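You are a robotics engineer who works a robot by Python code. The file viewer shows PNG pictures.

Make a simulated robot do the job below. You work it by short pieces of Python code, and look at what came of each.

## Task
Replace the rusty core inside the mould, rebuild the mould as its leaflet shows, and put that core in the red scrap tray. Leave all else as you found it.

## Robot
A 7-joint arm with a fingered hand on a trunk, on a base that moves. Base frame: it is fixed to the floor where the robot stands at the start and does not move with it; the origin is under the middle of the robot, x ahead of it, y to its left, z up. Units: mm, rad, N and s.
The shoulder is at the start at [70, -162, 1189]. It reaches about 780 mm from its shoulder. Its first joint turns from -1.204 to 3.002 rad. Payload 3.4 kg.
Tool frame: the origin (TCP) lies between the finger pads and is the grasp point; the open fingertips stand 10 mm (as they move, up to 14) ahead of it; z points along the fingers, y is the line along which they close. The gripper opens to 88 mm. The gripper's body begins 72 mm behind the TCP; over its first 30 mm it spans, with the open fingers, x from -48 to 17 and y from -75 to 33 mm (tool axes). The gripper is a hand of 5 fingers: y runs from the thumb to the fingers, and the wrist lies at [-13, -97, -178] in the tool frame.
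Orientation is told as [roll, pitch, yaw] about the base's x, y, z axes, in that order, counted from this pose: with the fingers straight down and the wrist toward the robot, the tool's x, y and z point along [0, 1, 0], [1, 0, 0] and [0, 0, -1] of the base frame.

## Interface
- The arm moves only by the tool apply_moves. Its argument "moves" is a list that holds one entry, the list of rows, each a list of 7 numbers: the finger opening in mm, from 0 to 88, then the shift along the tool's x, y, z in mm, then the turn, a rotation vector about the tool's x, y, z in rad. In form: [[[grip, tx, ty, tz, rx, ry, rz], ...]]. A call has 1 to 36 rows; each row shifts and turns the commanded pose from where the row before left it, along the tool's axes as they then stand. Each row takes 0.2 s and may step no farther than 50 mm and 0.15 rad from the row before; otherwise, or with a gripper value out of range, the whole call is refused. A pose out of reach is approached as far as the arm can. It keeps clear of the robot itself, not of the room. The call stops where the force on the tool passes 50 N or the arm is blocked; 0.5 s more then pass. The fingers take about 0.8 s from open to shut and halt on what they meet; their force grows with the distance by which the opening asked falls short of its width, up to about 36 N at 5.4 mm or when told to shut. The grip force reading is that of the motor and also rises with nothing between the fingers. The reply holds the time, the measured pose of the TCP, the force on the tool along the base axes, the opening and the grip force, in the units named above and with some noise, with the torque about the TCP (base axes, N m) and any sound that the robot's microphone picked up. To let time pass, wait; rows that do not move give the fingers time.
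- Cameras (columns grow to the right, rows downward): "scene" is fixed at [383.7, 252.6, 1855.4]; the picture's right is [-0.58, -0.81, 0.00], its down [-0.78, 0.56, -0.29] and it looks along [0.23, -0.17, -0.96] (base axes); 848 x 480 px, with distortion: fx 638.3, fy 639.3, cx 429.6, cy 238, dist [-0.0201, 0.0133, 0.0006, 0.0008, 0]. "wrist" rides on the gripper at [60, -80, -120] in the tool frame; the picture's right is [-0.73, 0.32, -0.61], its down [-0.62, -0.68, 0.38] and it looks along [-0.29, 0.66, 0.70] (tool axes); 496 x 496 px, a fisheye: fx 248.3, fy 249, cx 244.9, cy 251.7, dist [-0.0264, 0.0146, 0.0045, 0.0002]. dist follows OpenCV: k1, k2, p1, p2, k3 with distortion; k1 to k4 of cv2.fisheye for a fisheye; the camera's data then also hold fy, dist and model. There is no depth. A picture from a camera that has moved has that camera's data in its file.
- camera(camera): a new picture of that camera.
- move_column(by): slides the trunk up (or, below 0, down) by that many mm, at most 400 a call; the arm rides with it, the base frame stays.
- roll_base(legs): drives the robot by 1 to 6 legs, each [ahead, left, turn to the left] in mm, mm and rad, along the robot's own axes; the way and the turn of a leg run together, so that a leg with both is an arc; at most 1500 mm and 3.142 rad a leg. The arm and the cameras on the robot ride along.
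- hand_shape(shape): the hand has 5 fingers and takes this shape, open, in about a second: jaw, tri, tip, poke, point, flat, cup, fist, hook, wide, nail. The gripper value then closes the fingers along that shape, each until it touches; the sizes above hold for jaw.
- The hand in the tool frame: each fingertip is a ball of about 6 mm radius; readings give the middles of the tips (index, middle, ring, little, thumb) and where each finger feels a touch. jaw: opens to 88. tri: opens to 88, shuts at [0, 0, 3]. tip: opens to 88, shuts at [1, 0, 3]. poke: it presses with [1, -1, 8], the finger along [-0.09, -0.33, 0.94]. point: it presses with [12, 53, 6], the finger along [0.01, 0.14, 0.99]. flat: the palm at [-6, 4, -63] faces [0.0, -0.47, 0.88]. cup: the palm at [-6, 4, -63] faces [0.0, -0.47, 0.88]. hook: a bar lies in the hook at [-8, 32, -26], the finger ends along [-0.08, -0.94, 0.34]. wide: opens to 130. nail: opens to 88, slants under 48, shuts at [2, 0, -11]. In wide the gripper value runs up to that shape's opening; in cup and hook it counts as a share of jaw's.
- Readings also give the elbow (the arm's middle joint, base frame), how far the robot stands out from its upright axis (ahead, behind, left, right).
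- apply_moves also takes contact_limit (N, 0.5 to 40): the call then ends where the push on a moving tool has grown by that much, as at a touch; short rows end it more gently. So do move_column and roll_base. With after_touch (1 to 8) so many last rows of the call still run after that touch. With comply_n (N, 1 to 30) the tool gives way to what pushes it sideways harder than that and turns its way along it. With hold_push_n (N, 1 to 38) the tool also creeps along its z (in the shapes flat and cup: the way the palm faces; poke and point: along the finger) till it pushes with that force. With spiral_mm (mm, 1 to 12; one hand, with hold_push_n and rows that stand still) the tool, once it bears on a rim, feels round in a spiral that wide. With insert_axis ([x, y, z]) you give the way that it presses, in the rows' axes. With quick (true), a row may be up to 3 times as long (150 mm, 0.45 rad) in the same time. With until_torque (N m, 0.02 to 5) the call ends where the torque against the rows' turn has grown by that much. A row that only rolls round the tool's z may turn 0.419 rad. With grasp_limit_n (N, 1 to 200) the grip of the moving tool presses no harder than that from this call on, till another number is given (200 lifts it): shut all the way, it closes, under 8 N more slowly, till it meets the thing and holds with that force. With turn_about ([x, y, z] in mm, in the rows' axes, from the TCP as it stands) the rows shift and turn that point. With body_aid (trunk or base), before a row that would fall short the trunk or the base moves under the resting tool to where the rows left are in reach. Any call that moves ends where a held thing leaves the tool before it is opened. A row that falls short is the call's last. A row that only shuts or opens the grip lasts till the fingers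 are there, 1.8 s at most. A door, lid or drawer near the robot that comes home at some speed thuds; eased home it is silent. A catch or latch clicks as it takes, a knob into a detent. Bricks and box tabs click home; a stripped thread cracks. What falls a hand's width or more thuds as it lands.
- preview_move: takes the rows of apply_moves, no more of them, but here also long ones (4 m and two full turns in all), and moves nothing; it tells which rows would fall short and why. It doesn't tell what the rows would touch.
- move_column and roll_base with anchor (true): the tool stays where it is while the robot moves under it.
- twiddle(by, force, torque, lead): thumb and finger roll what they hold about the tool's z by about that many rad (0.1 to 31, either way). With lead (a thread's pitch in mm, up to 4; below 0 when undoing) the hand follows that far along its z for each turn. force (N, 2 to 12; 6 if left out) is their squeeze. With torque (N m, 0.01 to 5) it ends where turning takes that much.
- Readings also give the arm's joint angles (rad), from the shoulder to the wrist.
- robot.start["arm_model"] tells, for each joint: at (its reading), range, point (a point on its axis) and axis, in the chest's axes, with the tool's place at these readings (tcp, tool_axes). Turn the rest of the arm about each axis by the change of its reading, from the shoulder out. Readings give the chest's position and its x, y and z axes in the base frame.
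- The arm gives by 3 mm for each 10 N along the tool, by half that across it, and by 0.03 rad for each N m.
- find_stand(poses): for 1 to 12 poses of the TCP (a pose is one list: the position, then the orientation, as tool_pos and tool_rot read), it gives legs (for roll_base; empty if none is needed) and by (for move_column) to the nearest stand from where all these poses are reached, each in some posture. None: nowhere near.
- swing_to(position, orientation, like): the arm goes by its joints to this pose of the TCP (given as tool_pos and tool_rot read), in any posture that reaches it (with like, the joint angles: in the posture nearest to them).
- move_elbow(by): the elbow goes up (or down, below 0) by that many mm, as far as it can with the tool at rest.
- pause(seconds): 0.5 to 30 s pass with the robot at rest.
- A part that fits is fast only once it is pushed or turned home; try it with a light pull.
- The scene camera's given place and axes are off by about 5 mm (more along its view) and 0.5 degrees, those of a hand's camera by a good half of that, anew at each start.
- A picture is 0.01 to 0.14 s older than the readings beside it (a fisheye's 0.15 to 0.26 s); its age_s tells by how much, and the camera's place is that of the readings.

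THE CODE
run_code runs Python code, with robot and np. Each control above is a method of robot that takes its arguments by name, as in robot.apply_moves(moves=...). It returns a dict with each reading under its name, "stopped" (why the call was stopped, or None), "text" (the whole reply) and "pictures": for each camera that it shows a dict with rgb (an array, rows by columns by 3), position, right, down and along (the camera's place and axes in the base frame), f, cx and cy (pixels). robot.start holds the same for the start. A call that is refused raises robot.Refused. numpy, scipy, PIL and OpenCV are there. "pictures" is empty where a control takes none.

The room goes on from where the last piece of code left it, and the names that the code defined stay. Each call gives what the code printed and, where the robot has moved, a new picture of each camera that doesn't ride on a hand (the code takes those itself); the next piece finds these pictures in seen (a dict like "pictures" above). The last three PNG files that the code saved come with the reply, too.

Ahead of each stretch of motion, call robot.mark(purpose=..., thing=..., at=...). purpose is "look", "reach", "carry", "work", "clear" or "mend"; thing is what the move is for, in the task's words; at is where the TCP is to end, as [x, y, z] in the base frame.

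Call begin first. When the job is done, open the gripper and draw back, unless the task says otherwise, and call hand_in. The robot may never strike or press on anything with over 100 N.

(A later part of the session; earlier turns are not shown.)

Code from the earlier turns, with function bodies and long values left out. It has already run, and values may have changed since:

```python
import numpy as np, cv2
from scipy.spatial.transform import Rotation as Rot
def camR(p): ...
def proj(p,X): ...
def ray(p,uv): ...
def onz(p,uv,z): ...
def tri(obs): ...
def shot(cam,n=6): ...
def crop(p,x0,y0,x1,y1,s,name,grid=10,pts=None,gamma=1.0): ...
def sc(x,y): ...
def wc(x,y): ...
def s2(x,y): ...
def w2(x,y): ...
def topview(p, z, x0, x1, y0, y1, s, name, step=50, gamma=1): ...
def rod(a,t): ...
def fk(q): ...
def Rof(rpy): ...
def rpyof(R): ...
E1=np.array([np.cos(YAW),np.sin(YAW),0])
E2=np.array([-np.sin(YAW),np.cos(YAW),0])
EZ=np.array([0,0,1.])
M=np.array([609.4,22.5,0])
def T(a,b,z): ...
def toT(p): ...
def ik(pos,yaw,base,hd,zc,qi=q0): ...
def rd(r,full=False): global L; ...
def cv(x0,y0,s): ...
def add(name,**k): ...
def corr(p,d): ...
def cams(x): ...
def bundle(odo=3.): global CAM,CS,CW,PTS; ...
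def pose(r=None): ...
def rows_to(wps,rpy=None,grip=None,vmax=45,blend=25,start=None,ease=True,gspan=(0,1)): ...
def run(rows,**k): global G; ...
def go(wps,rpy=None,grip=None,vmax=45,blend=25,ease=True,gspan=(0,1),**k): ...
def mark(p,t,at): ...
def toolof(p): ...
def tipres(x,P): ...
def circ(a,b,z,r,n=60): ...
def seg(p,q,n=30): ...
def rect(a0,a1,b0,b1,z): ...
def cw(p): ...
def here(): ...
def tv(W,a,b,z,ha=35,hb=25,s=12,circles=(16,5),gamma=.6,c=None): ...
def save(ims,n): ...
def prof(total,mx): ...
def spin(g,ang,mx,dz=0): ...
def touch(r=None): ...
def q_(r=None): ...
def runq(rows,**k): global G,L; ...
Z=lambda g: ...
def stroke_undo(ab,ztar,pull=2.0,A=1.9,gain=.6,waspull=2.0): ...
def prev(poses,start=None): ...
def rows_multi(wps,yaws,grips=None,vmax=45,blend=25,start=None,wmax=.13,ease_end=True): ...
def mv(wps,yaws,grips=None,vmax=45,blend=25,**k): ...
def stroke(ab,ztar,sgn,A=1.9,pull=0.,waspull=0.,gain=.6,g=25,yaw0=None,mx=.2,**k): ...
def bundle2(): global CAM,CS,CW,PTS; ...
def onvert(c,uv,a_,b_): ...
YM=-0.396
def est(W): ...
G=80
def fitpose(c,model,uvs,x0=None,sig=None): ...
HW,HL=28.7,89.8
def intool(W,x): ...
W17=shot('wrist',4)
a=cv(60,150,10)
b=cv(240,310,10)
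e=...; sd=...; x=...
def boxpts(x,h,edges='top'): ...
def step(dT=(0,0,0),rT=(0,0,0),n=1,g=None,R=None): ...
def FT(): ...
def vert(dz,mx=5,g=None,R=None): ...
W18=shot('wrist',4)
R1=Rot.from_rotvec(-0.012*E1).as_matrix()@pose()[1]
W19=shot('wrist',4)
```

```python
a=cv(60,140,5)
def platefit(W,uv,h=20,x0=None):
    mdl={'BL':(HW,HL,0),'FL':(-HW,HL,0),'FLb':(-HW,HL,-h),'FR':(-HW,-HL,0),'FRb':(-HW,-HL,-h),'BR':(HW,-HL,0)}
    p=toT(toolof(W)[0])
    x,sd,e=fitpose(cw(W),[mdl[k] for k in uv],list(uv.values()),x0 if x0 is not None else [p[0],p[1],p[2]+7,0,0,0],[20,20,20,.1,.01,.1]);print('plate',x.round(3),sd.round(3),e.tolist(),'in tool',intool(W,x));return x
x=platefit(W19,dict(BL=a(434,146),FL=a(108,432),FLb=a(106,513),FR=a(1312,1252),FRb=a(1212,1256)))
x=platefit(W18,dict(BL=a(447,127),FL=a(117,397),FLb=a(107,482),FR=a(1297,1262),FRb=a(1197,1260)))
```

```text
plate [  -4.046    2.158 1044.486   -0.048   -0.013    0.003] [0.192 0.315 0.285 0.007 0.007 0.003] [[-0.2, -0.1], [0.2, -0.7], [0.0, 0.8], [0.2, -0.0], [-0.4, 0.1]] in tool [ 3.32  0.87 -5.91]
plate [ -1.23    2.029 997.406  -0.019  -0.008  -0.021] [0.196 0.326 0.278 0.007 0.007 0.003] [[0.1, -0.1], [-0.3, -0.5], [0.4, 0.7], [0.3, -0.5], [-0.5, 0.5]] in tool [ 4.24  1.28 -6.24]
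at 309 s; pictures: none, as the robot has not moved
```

```python
def rows_R(wps,Rb,grips=None,vmax=45,blend=25,start=None,span=(0,1)):
    """rounded polyline; orientation slerps to Rb over the given span of the path"""
    p0,Ra=start or pose()
    P=[p0]+[np.array(w,float) for w in wps];Gs=[G]+list(grips if grips is not None else [G]*len(wps))
    V=np.array([np.r_[P[i],Gs[i]] for i in range(len(P))]);pts=[V[0]]
    for i in range(1,len(V)-1):
        a,b,c=V[i-1],V[i],V[i+1];la=np.linalg.norm((b-a)[:3])+1e-6;lc=np.linalg.norm((c-b)[:3])+1e-6
        bl=blend[i-1] if hasattr(blend,'__len__') else blend
        d=min(bl,la*(.5 if i>1 else .9),lc*(.5 if i<len(V)-2 else .9))
        s=b+(a-b)/la*d;e=b+(c-b)/lc*d
        for t in np.linspace(0,1,12): pts.append((1-t)**2*s+2*t*(1-t)*b+t*t*e)
    pts.append(V[-1]);pts=np.array(pts)
    s_=np.r_[0,np.cumsum(np.linalg.norm(np.diff(pts[:,:3],axis=0),axis=1)+1e-9)];n=1
    rv=Rot.from_matrix(Ra.T@Rb).as_rotvec()
    while True:
        w=np.minimum(np.minimum(np.arange(n)+1,n-np.arange(n)),3.);w/=w.sum()
        if w.max()*s_[-1]<=vmax and w.max()*np.linalg.norm(rv)/(span[1]-span[0])<.13: break
        n+=1
    rows=[];pp,Rp=p0,Ra
    for f in np.cumsum(w):
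        v=np.array([np.interp(f*s_[-1],s_,pts[:,k]) for k in range(4)])
        R=Ra@Rot.from_rotvec(rv*np.clip((f-span[0])/(span[1]-span[0]),0,1)).as_matrix()
        rows.append([float(v[3])]+(Rp.T@(v[:3]-pp)).tolist()+Rot.from_matrix(Rp.T@R).as_rotvec().tolist());pp,Rp=v[:3],R
    return rows
def turnT(rT,R=None): return Rot.from_rotvec(np.array([E1,E2,EZ]).T@np.array(rT,float)).as_matrix()@(pose()[1] if R is None else R)
runq(rows_R([T(-45,289,1035),T(-45,289,876)],turnT((0.045,0.008,-0.005)),vmax=32,blend=80,span=(0,.3)));FT()
W20=shot('wrist',4);crop(W20,60,140,360,430,5,'a.png',gamma=.7,grid=20)
S2=shot('scene',6);crop(S2,375,165,555,285,8,'b.png');
```

```text
t 313.8 [-46.  289.3 874.8] [0.049, 0.01, -0.391] F [-0.2, -0.1, -5.6] tq [-0.01, 0.04, 0.0] w 35.8 gf 36.3 [[4.3, 29.3, 3.4], [-10.0, 30.3, 3.8], [-23.6, 29.6, 0.0], [-38.5, 28.6, -4.7], [-1.7, -27.3, 1.9]] None
   F(e1,e2,z) [-0.1 -0.2 -5.6] T [-0.02  0.03  0.  ]
at 314 s; pictures: scene, a.png, b.png
```

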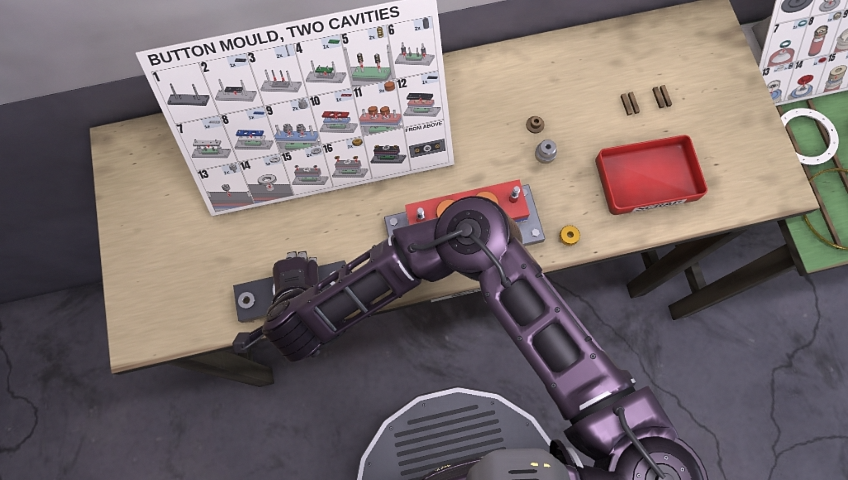

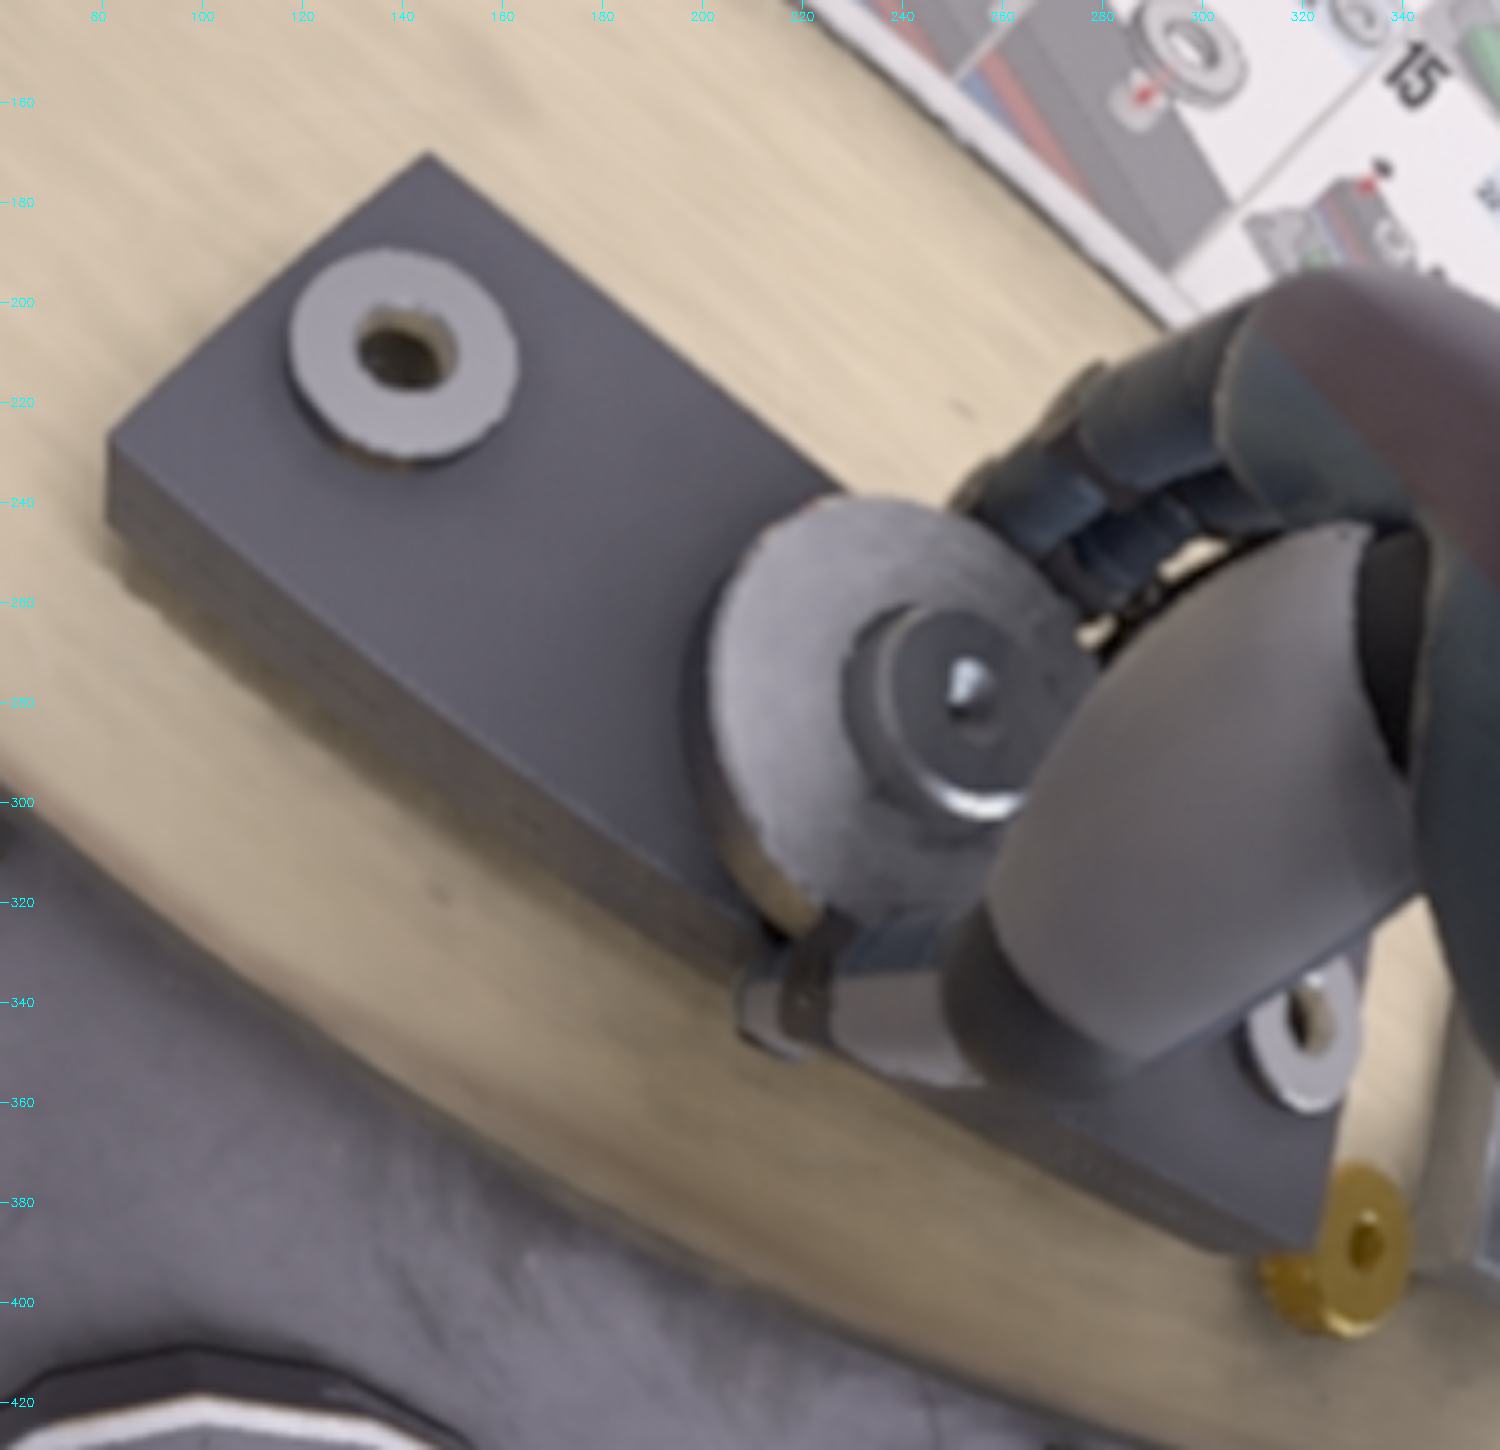

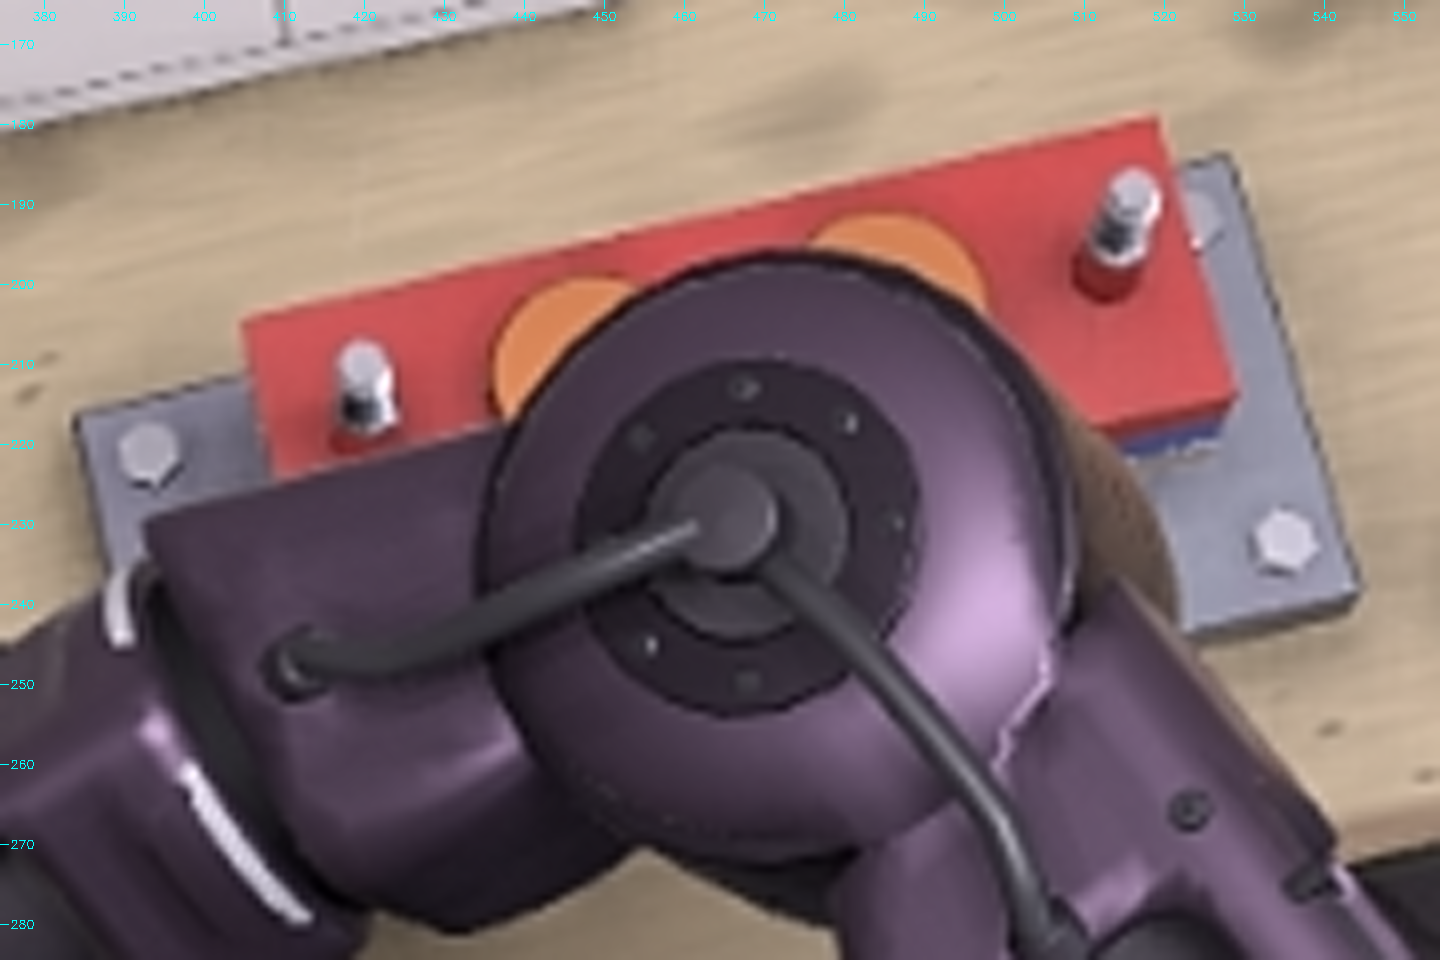

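```python
runq(step((0,0,-28),n=8),contact_limit=5);FT()
W21=shot('wrist',4);crop(W21,60,140,360,430,5,'a.png',gamma=.7,grid=20);
```

```text
t 315.9 [-44.8 288.5 856.1] [0.046, 0.006, -0.392] F [-0.5, -1.0, -4.6] tq [-0.04, -0.05, -0.03] w 35.8 gf 35.8 [[4.0, 29.5, 3.9], [-10.3, 30.5, 3.8], [-22.6, 30.4, 0.8], [-37.7, 28.3, -5.4], [-1.0, -28.7, 1.5]] stopped in row 8: the force on the tool changed by as much as was asked; the commanded pose now lies on the row's line, as far along as the tool got
   F(e1,e2,z) [-0.1 -1.1 -4.6] T [-0.02 -0.06 -0.03]
at 316 s; pictures: scene, a.png
```

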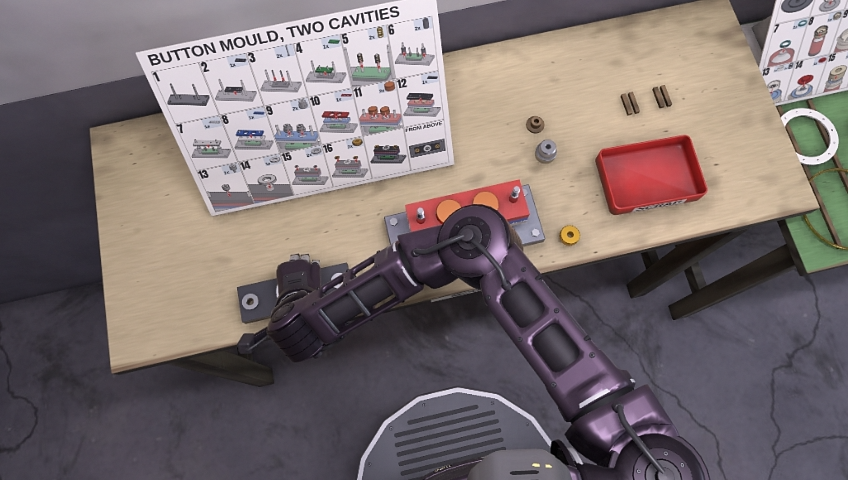

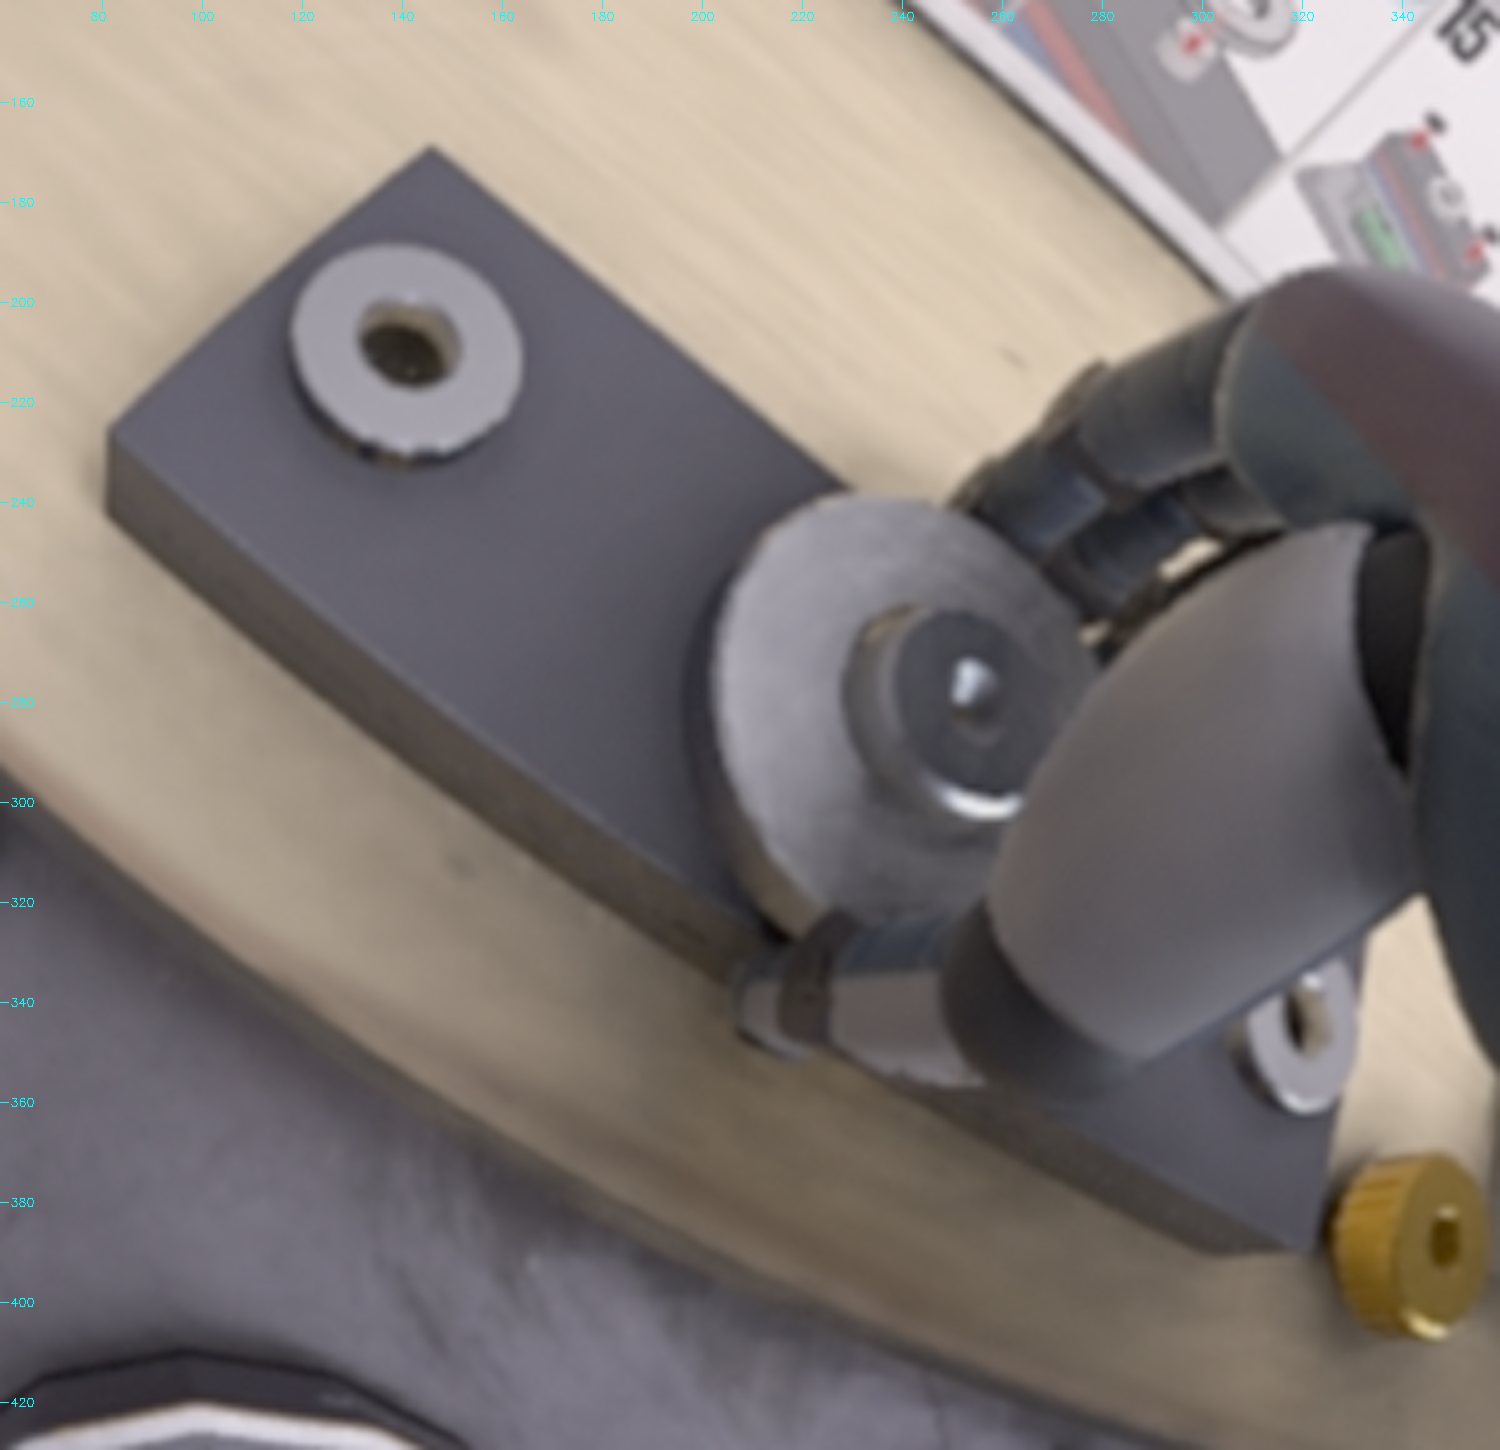

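```python
TPp=toT(L['tool_pos']);TProt=L['tool_rot']
mark('clear','top plate of the mould',T(TPp[0],TPp[1],900))
runq(step((0,0,-1.2))+[Z(78),Z(78)],grasp_limit_n=200)
W22=shot('wrist',4)
mark('reach','red plate of the mould',T(-1.8,3.3,947))
runq(rows_R([T(TPp[0],TPp[1],1025),T(-1.8,3.3,1025),T(-1.8,3.3,985)],Rof([0,0,YM+.005]),blend=[90,25],span=(.15,.8))+[Z(78)]*3)
W23=shot('wrist',4)
mod2=list(boxpts(np.array([-1.7,2.3,950,0,0,-.003]),14))+circ(-1.6,74.6,992.8,4)+circ(-1.9,-69.7,992.8,4)+circ(-1.7,2.3+27,960,18)+circ(-1.7,2.3-27,960,18)
crop(W23,60,170,360,430,6,'a.png',gamma=.7,grid=20,pts=proj(cw(W23),mod2));print(toT(toolof(W23)[0]))
S3=shot('scene',5);crop(S3,220,240,400,340,8,'b.png');
```

```text
t 317.6 [-43.7 288.  855.4] [0.048, 0.007, -0.392] F [-0.01, 0.2, -0.04] tq [-0.01, 0.0, 0.0] w 78.0 gf 0.1 None None
t 321.6 [ -2.9   5.3 983.2] [0.002, 0.004, -0.387] F [0.09, 0.05, -0.13] tq [0.0, 0.01, 0.02] w 77.6 gf 0.1 None None
[ -1.82717694   4.62276014 981.84565643]
at 322 s; pictures: scene, a.png, b.png
```

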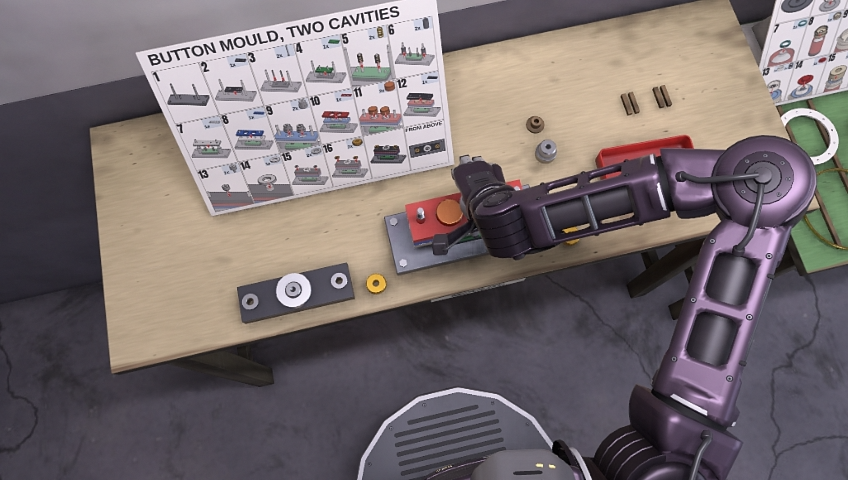

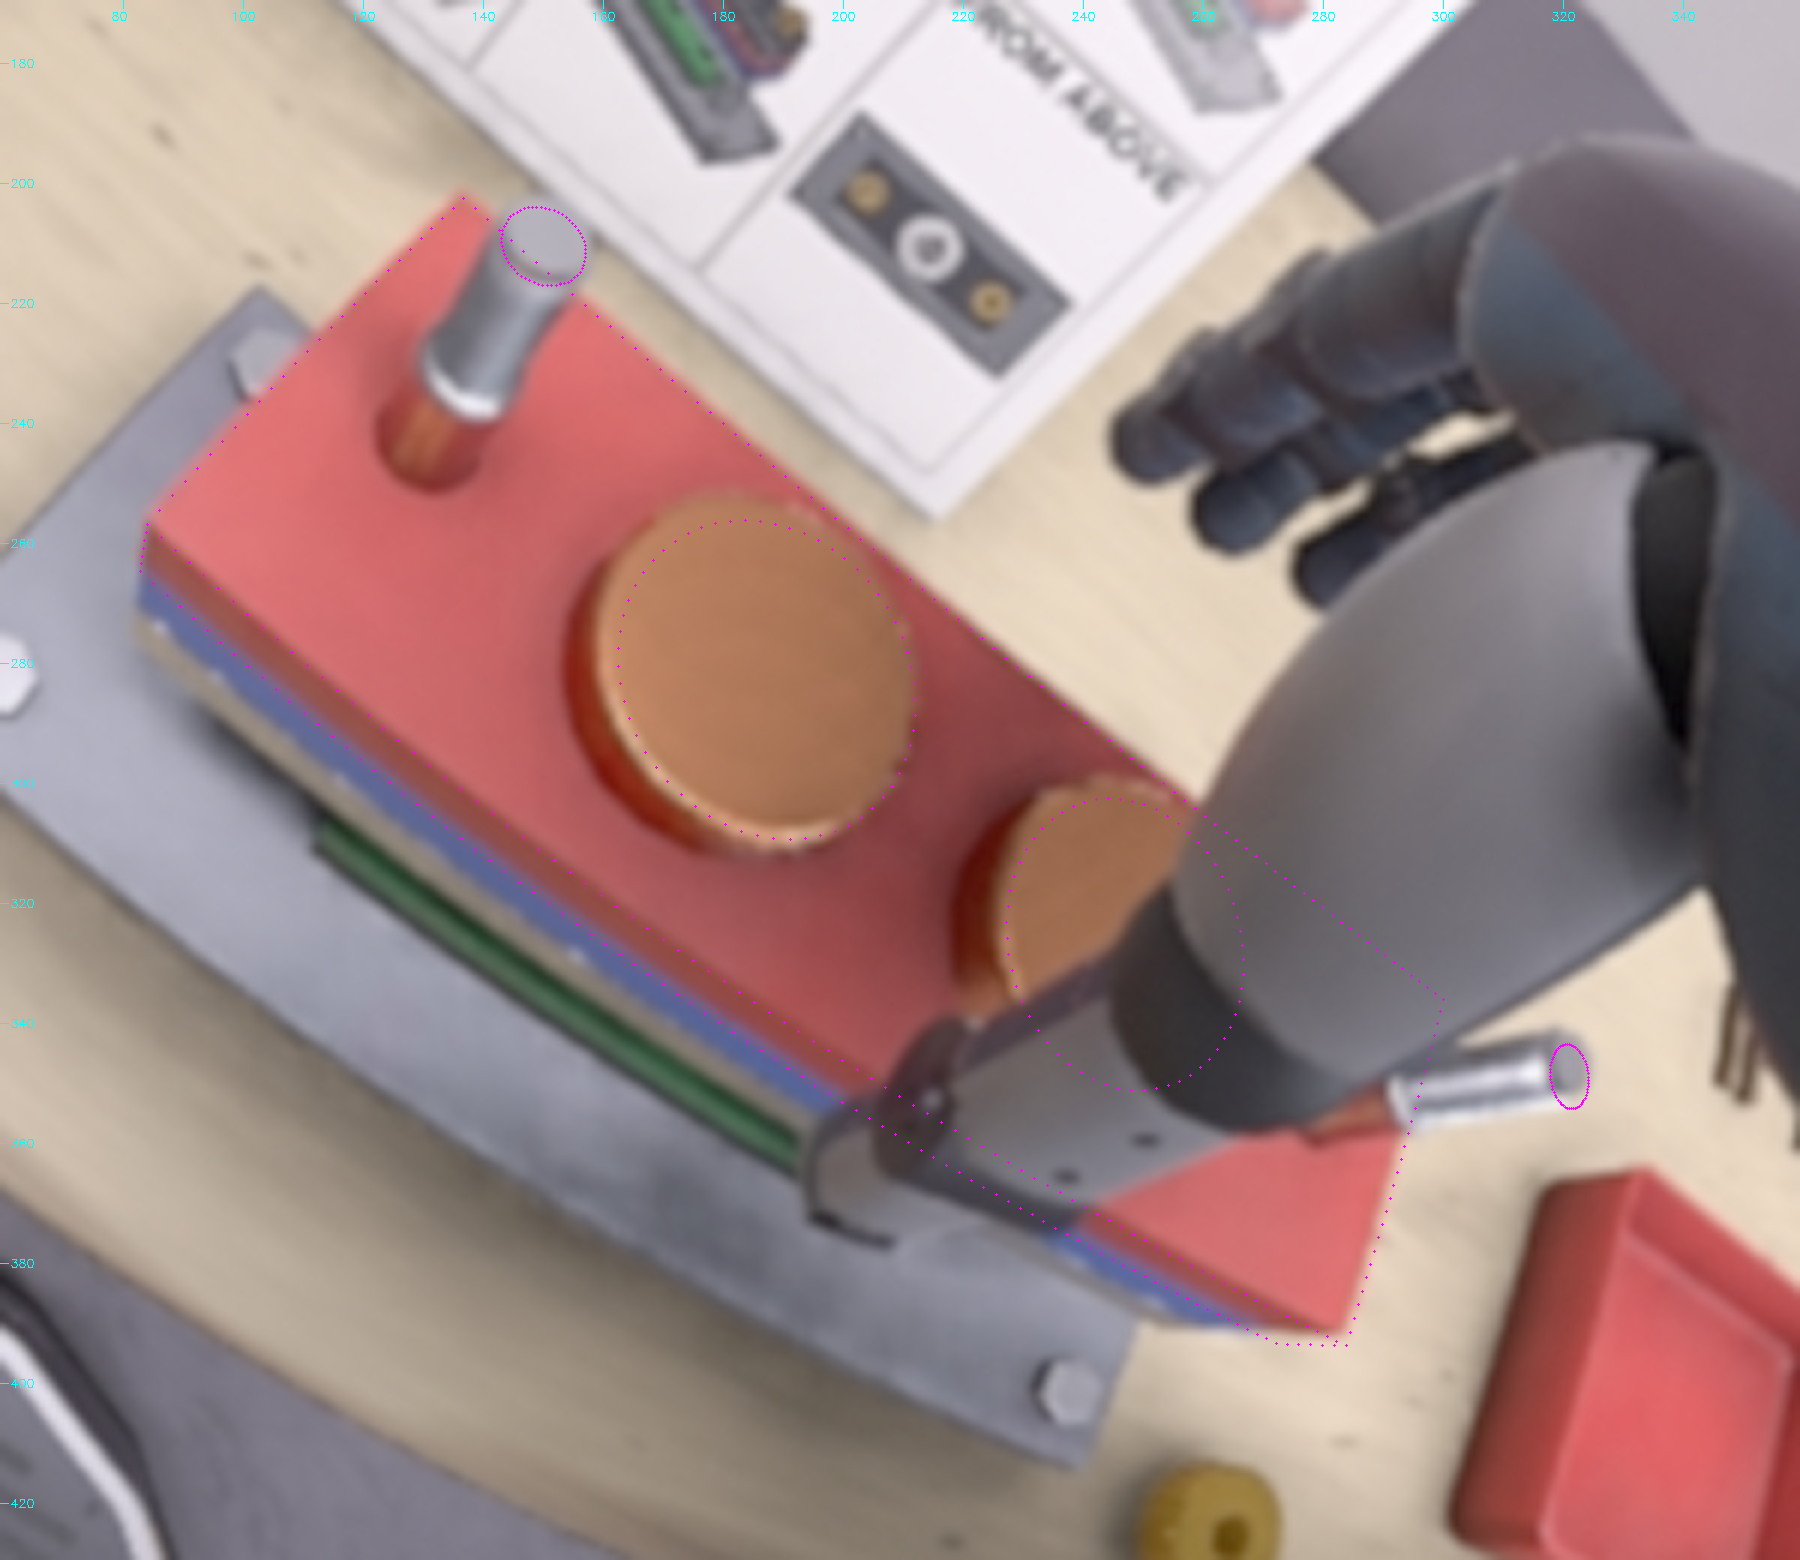

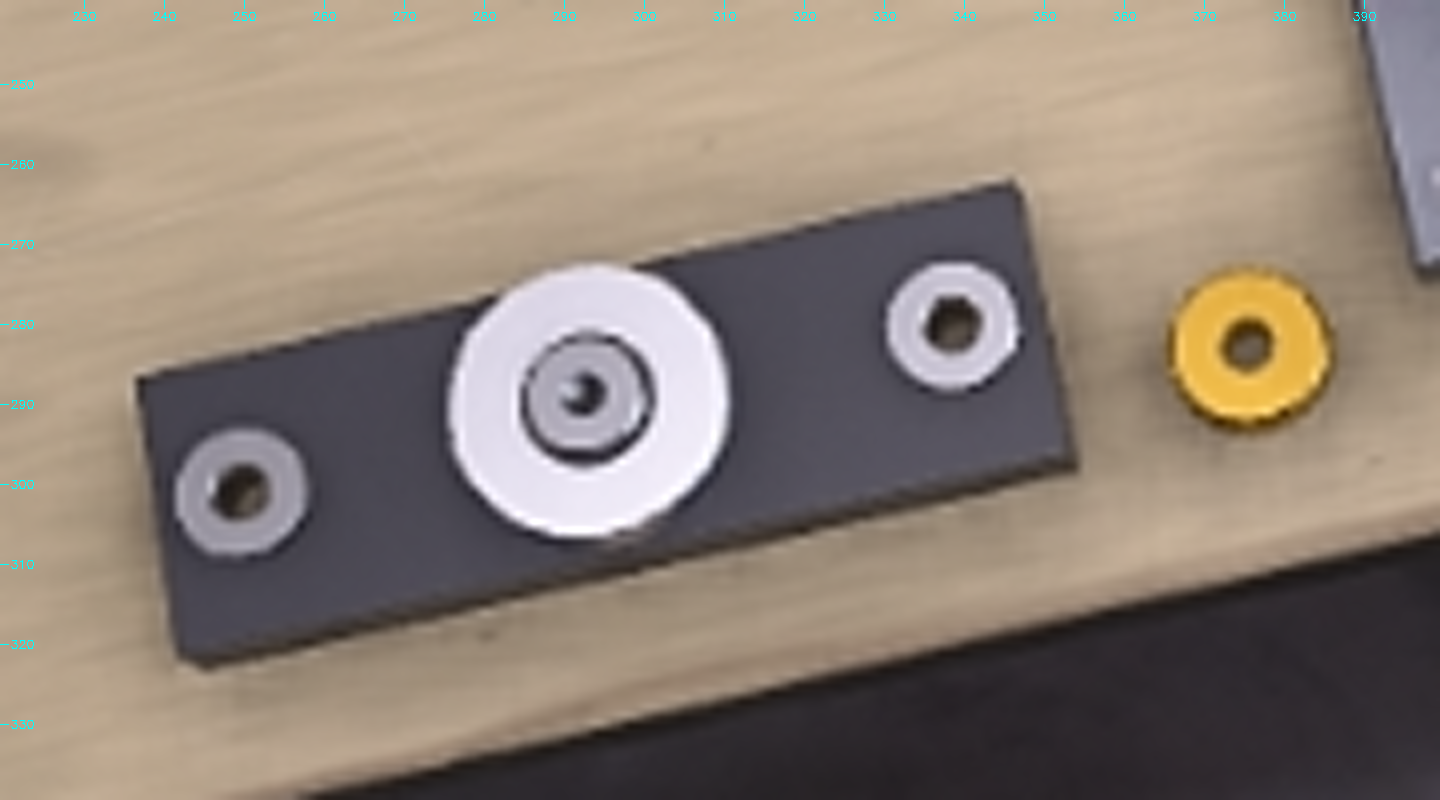

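```python
runq(step((0.3,-1,-4),g=76)+vert(-31,mx=12,g=74)+[Z(72)]*2)
W24=shot('wrist',4)
crop(W24,60,140,360,430,6,'a.png',gamma=.7,grid=20,pts=proj(cw(W24),mod2));print(toT(toolof(W24)[0]))
```

```text
t 323.4 [ -3.    0.8 947.6] [0.002, 0.004, -0.387] F [0.02, 0.23, -0.32] tq [0.02, -0.03, -0.01] w 70.3 gf 0.1 None None
[ -3.49482488   2.39352976 947.26171112]
at 323 s; pictures: scene, a.png
```

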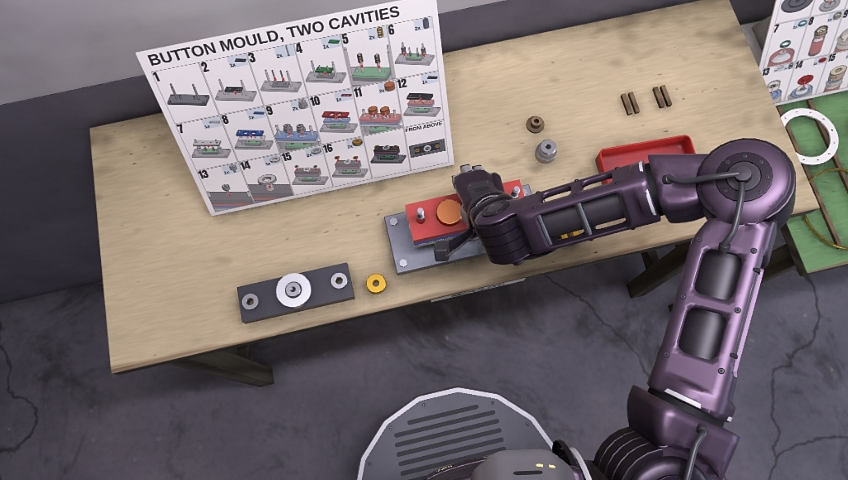

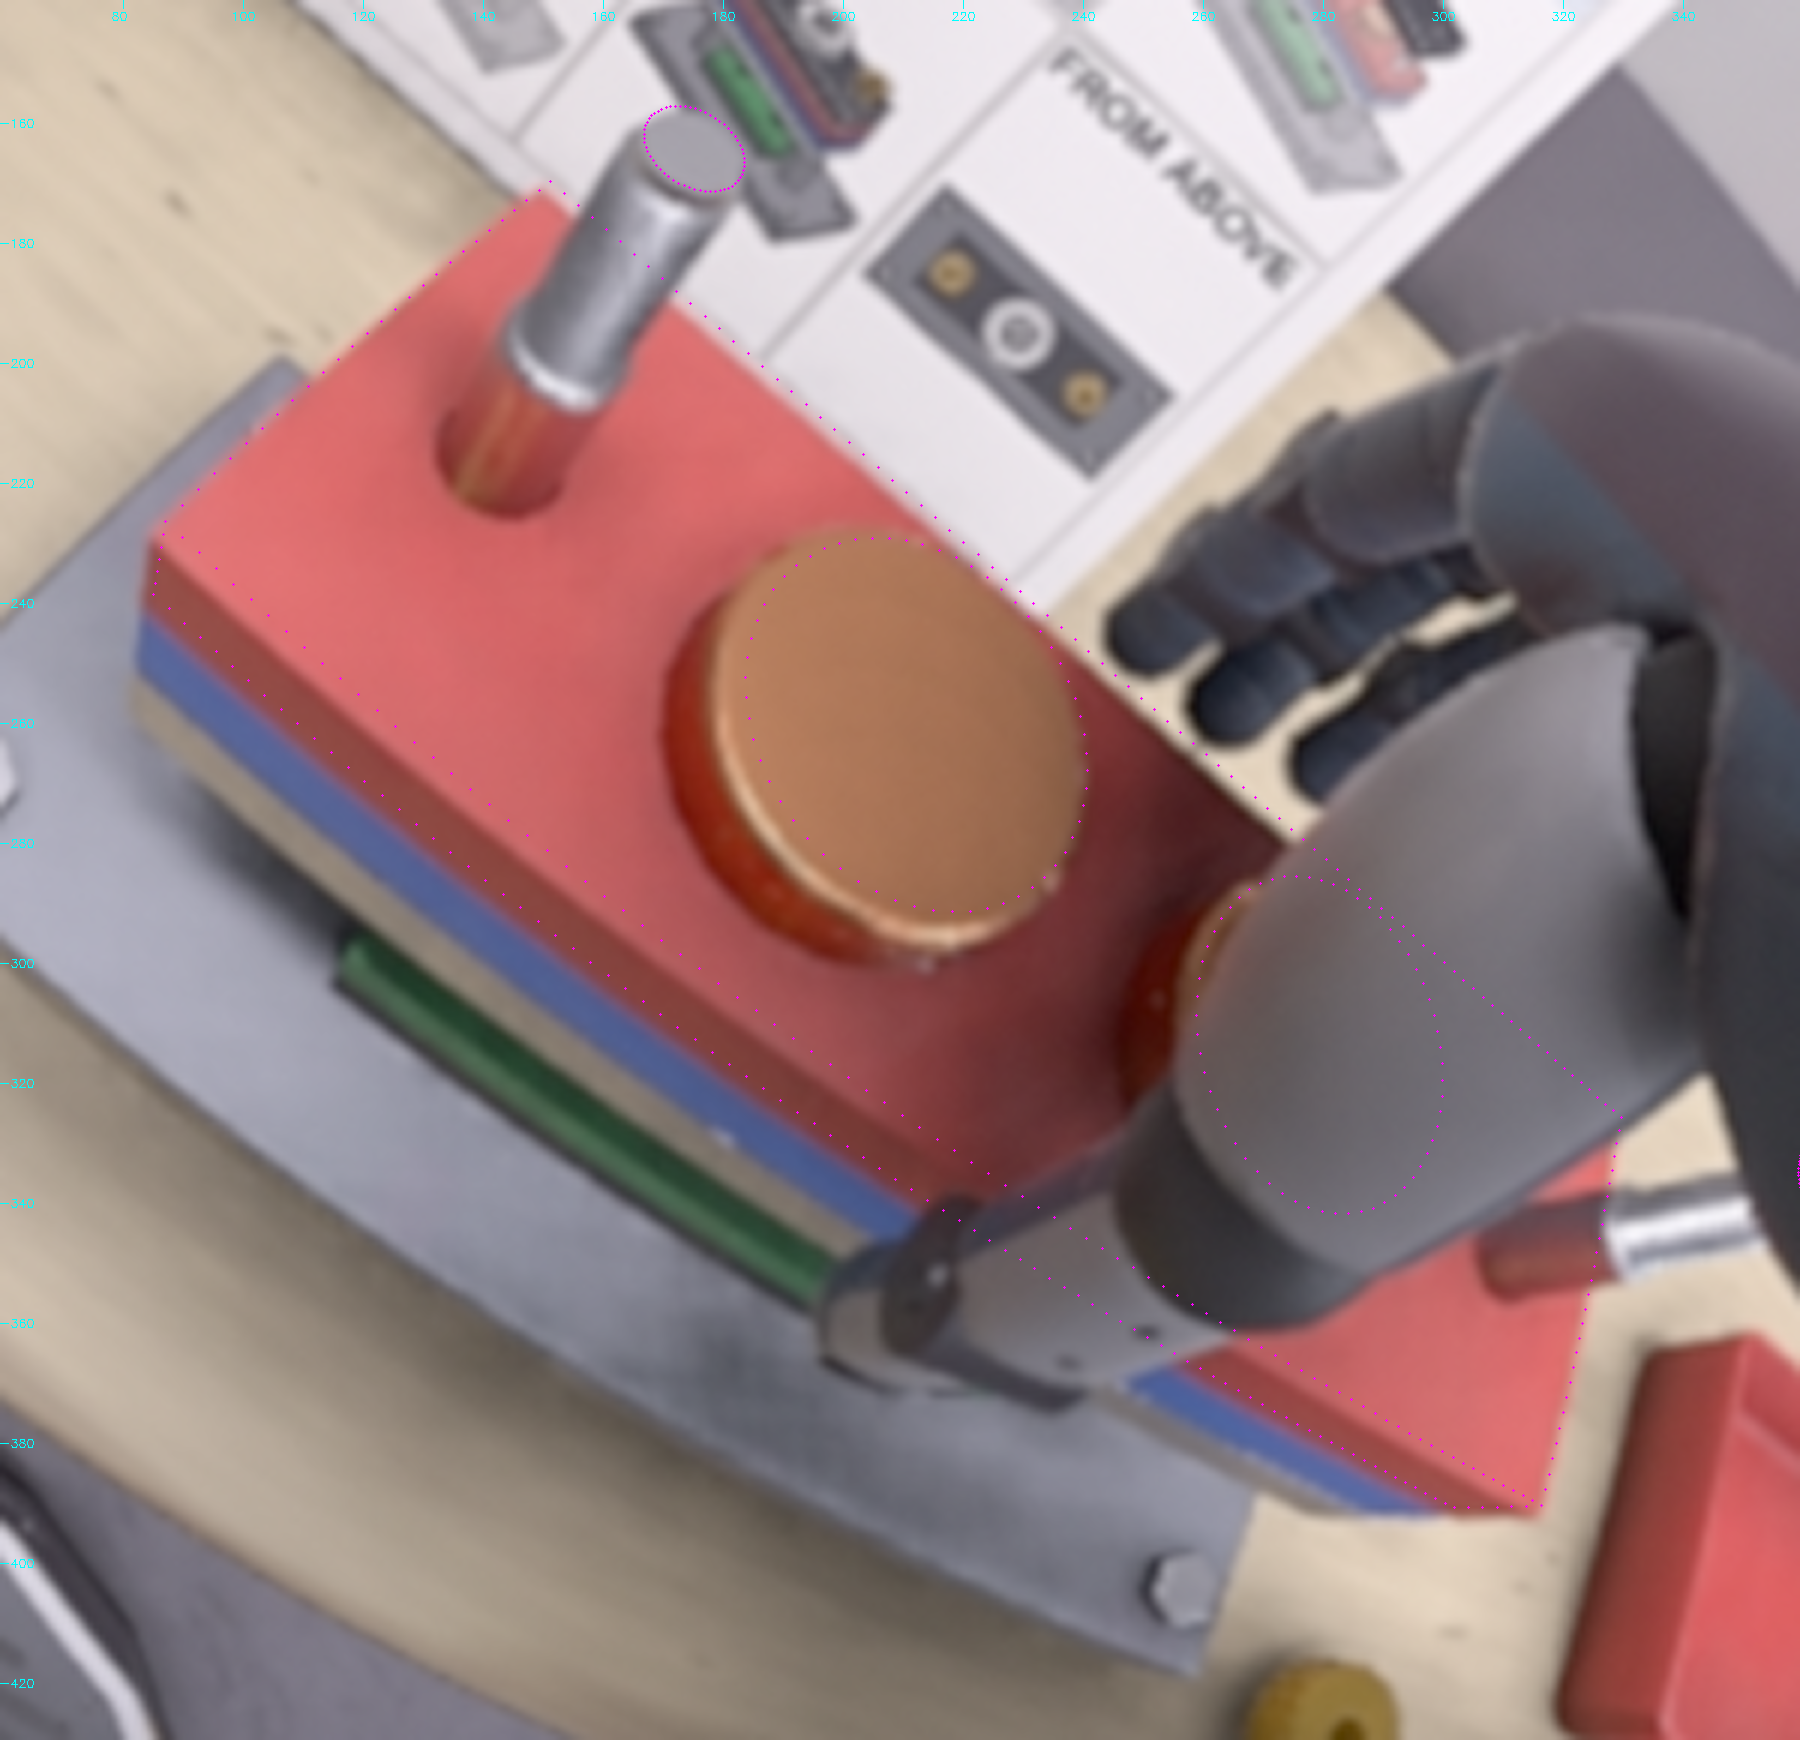

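```python
runq(step((0.2,0.4,-0.8),g=64)+[Z(41),Z(41)]);FT();print(L['fingertips'])
RP=(52,262)
mark('carry','red plate of the mould',T(*RP,853))
R1=turnT((0,0,0.004))
runq(step((0,0,2),(0,0,0.004))+vert(11,mx=4,R=R1)+[Z(41)]*2);FT()
W25=shot('wrist',4)
crop(W25,60,140,360,430,6,'a.png',gamma=.7,grid=20);print(toT(toolof(W25)[0]))
```

```text
t 324.8 [ -3.4   2.  947.7] [0.003, 0.004, -0.383] F [-3.35, 1.15, 0.35] tq [0.03, 0.01, 0.09] w 41.9 gf 20.2 [[5.2, 30.6, 4.0], [-9.3, 31.0, 2.5], [-23.9, 30.8, -0.1], None, [0.2, -26.5, 3.4]] None
   F(e1,e2,z) [-3.5 -0.2  0.4] T [0.02 0.02 0.09]
[[3.7, 34.0, 4.0], [-9.4, 34.3, 2.7], [-22.5, 35.1, 0.4], [-36.0, 30.9, -10.1], [-0.1, -30.4, 2.5]]
t 326.7 [ -2.2   2.4 959.8] [0.0, 0.003, -0.389] F [-1.95, 0.77, -3.17] tq [-0.01, -0.01, 0.08] w 48.0 gf 35.6 [[4.5, 30.2, 3.0], [-8.8, 29.2, 3.1], [-23.5, 29.4, 0.2], None, [-0.5, -28.7, 1.9]] None
   F(e1,e2,z) [-2.1 -0.  -3.2] T [-0.01 -0.01  0.08]
[ -1.67891029   2.81545908 959.88379831]
at 327 s; pictures: scene, a.png
```

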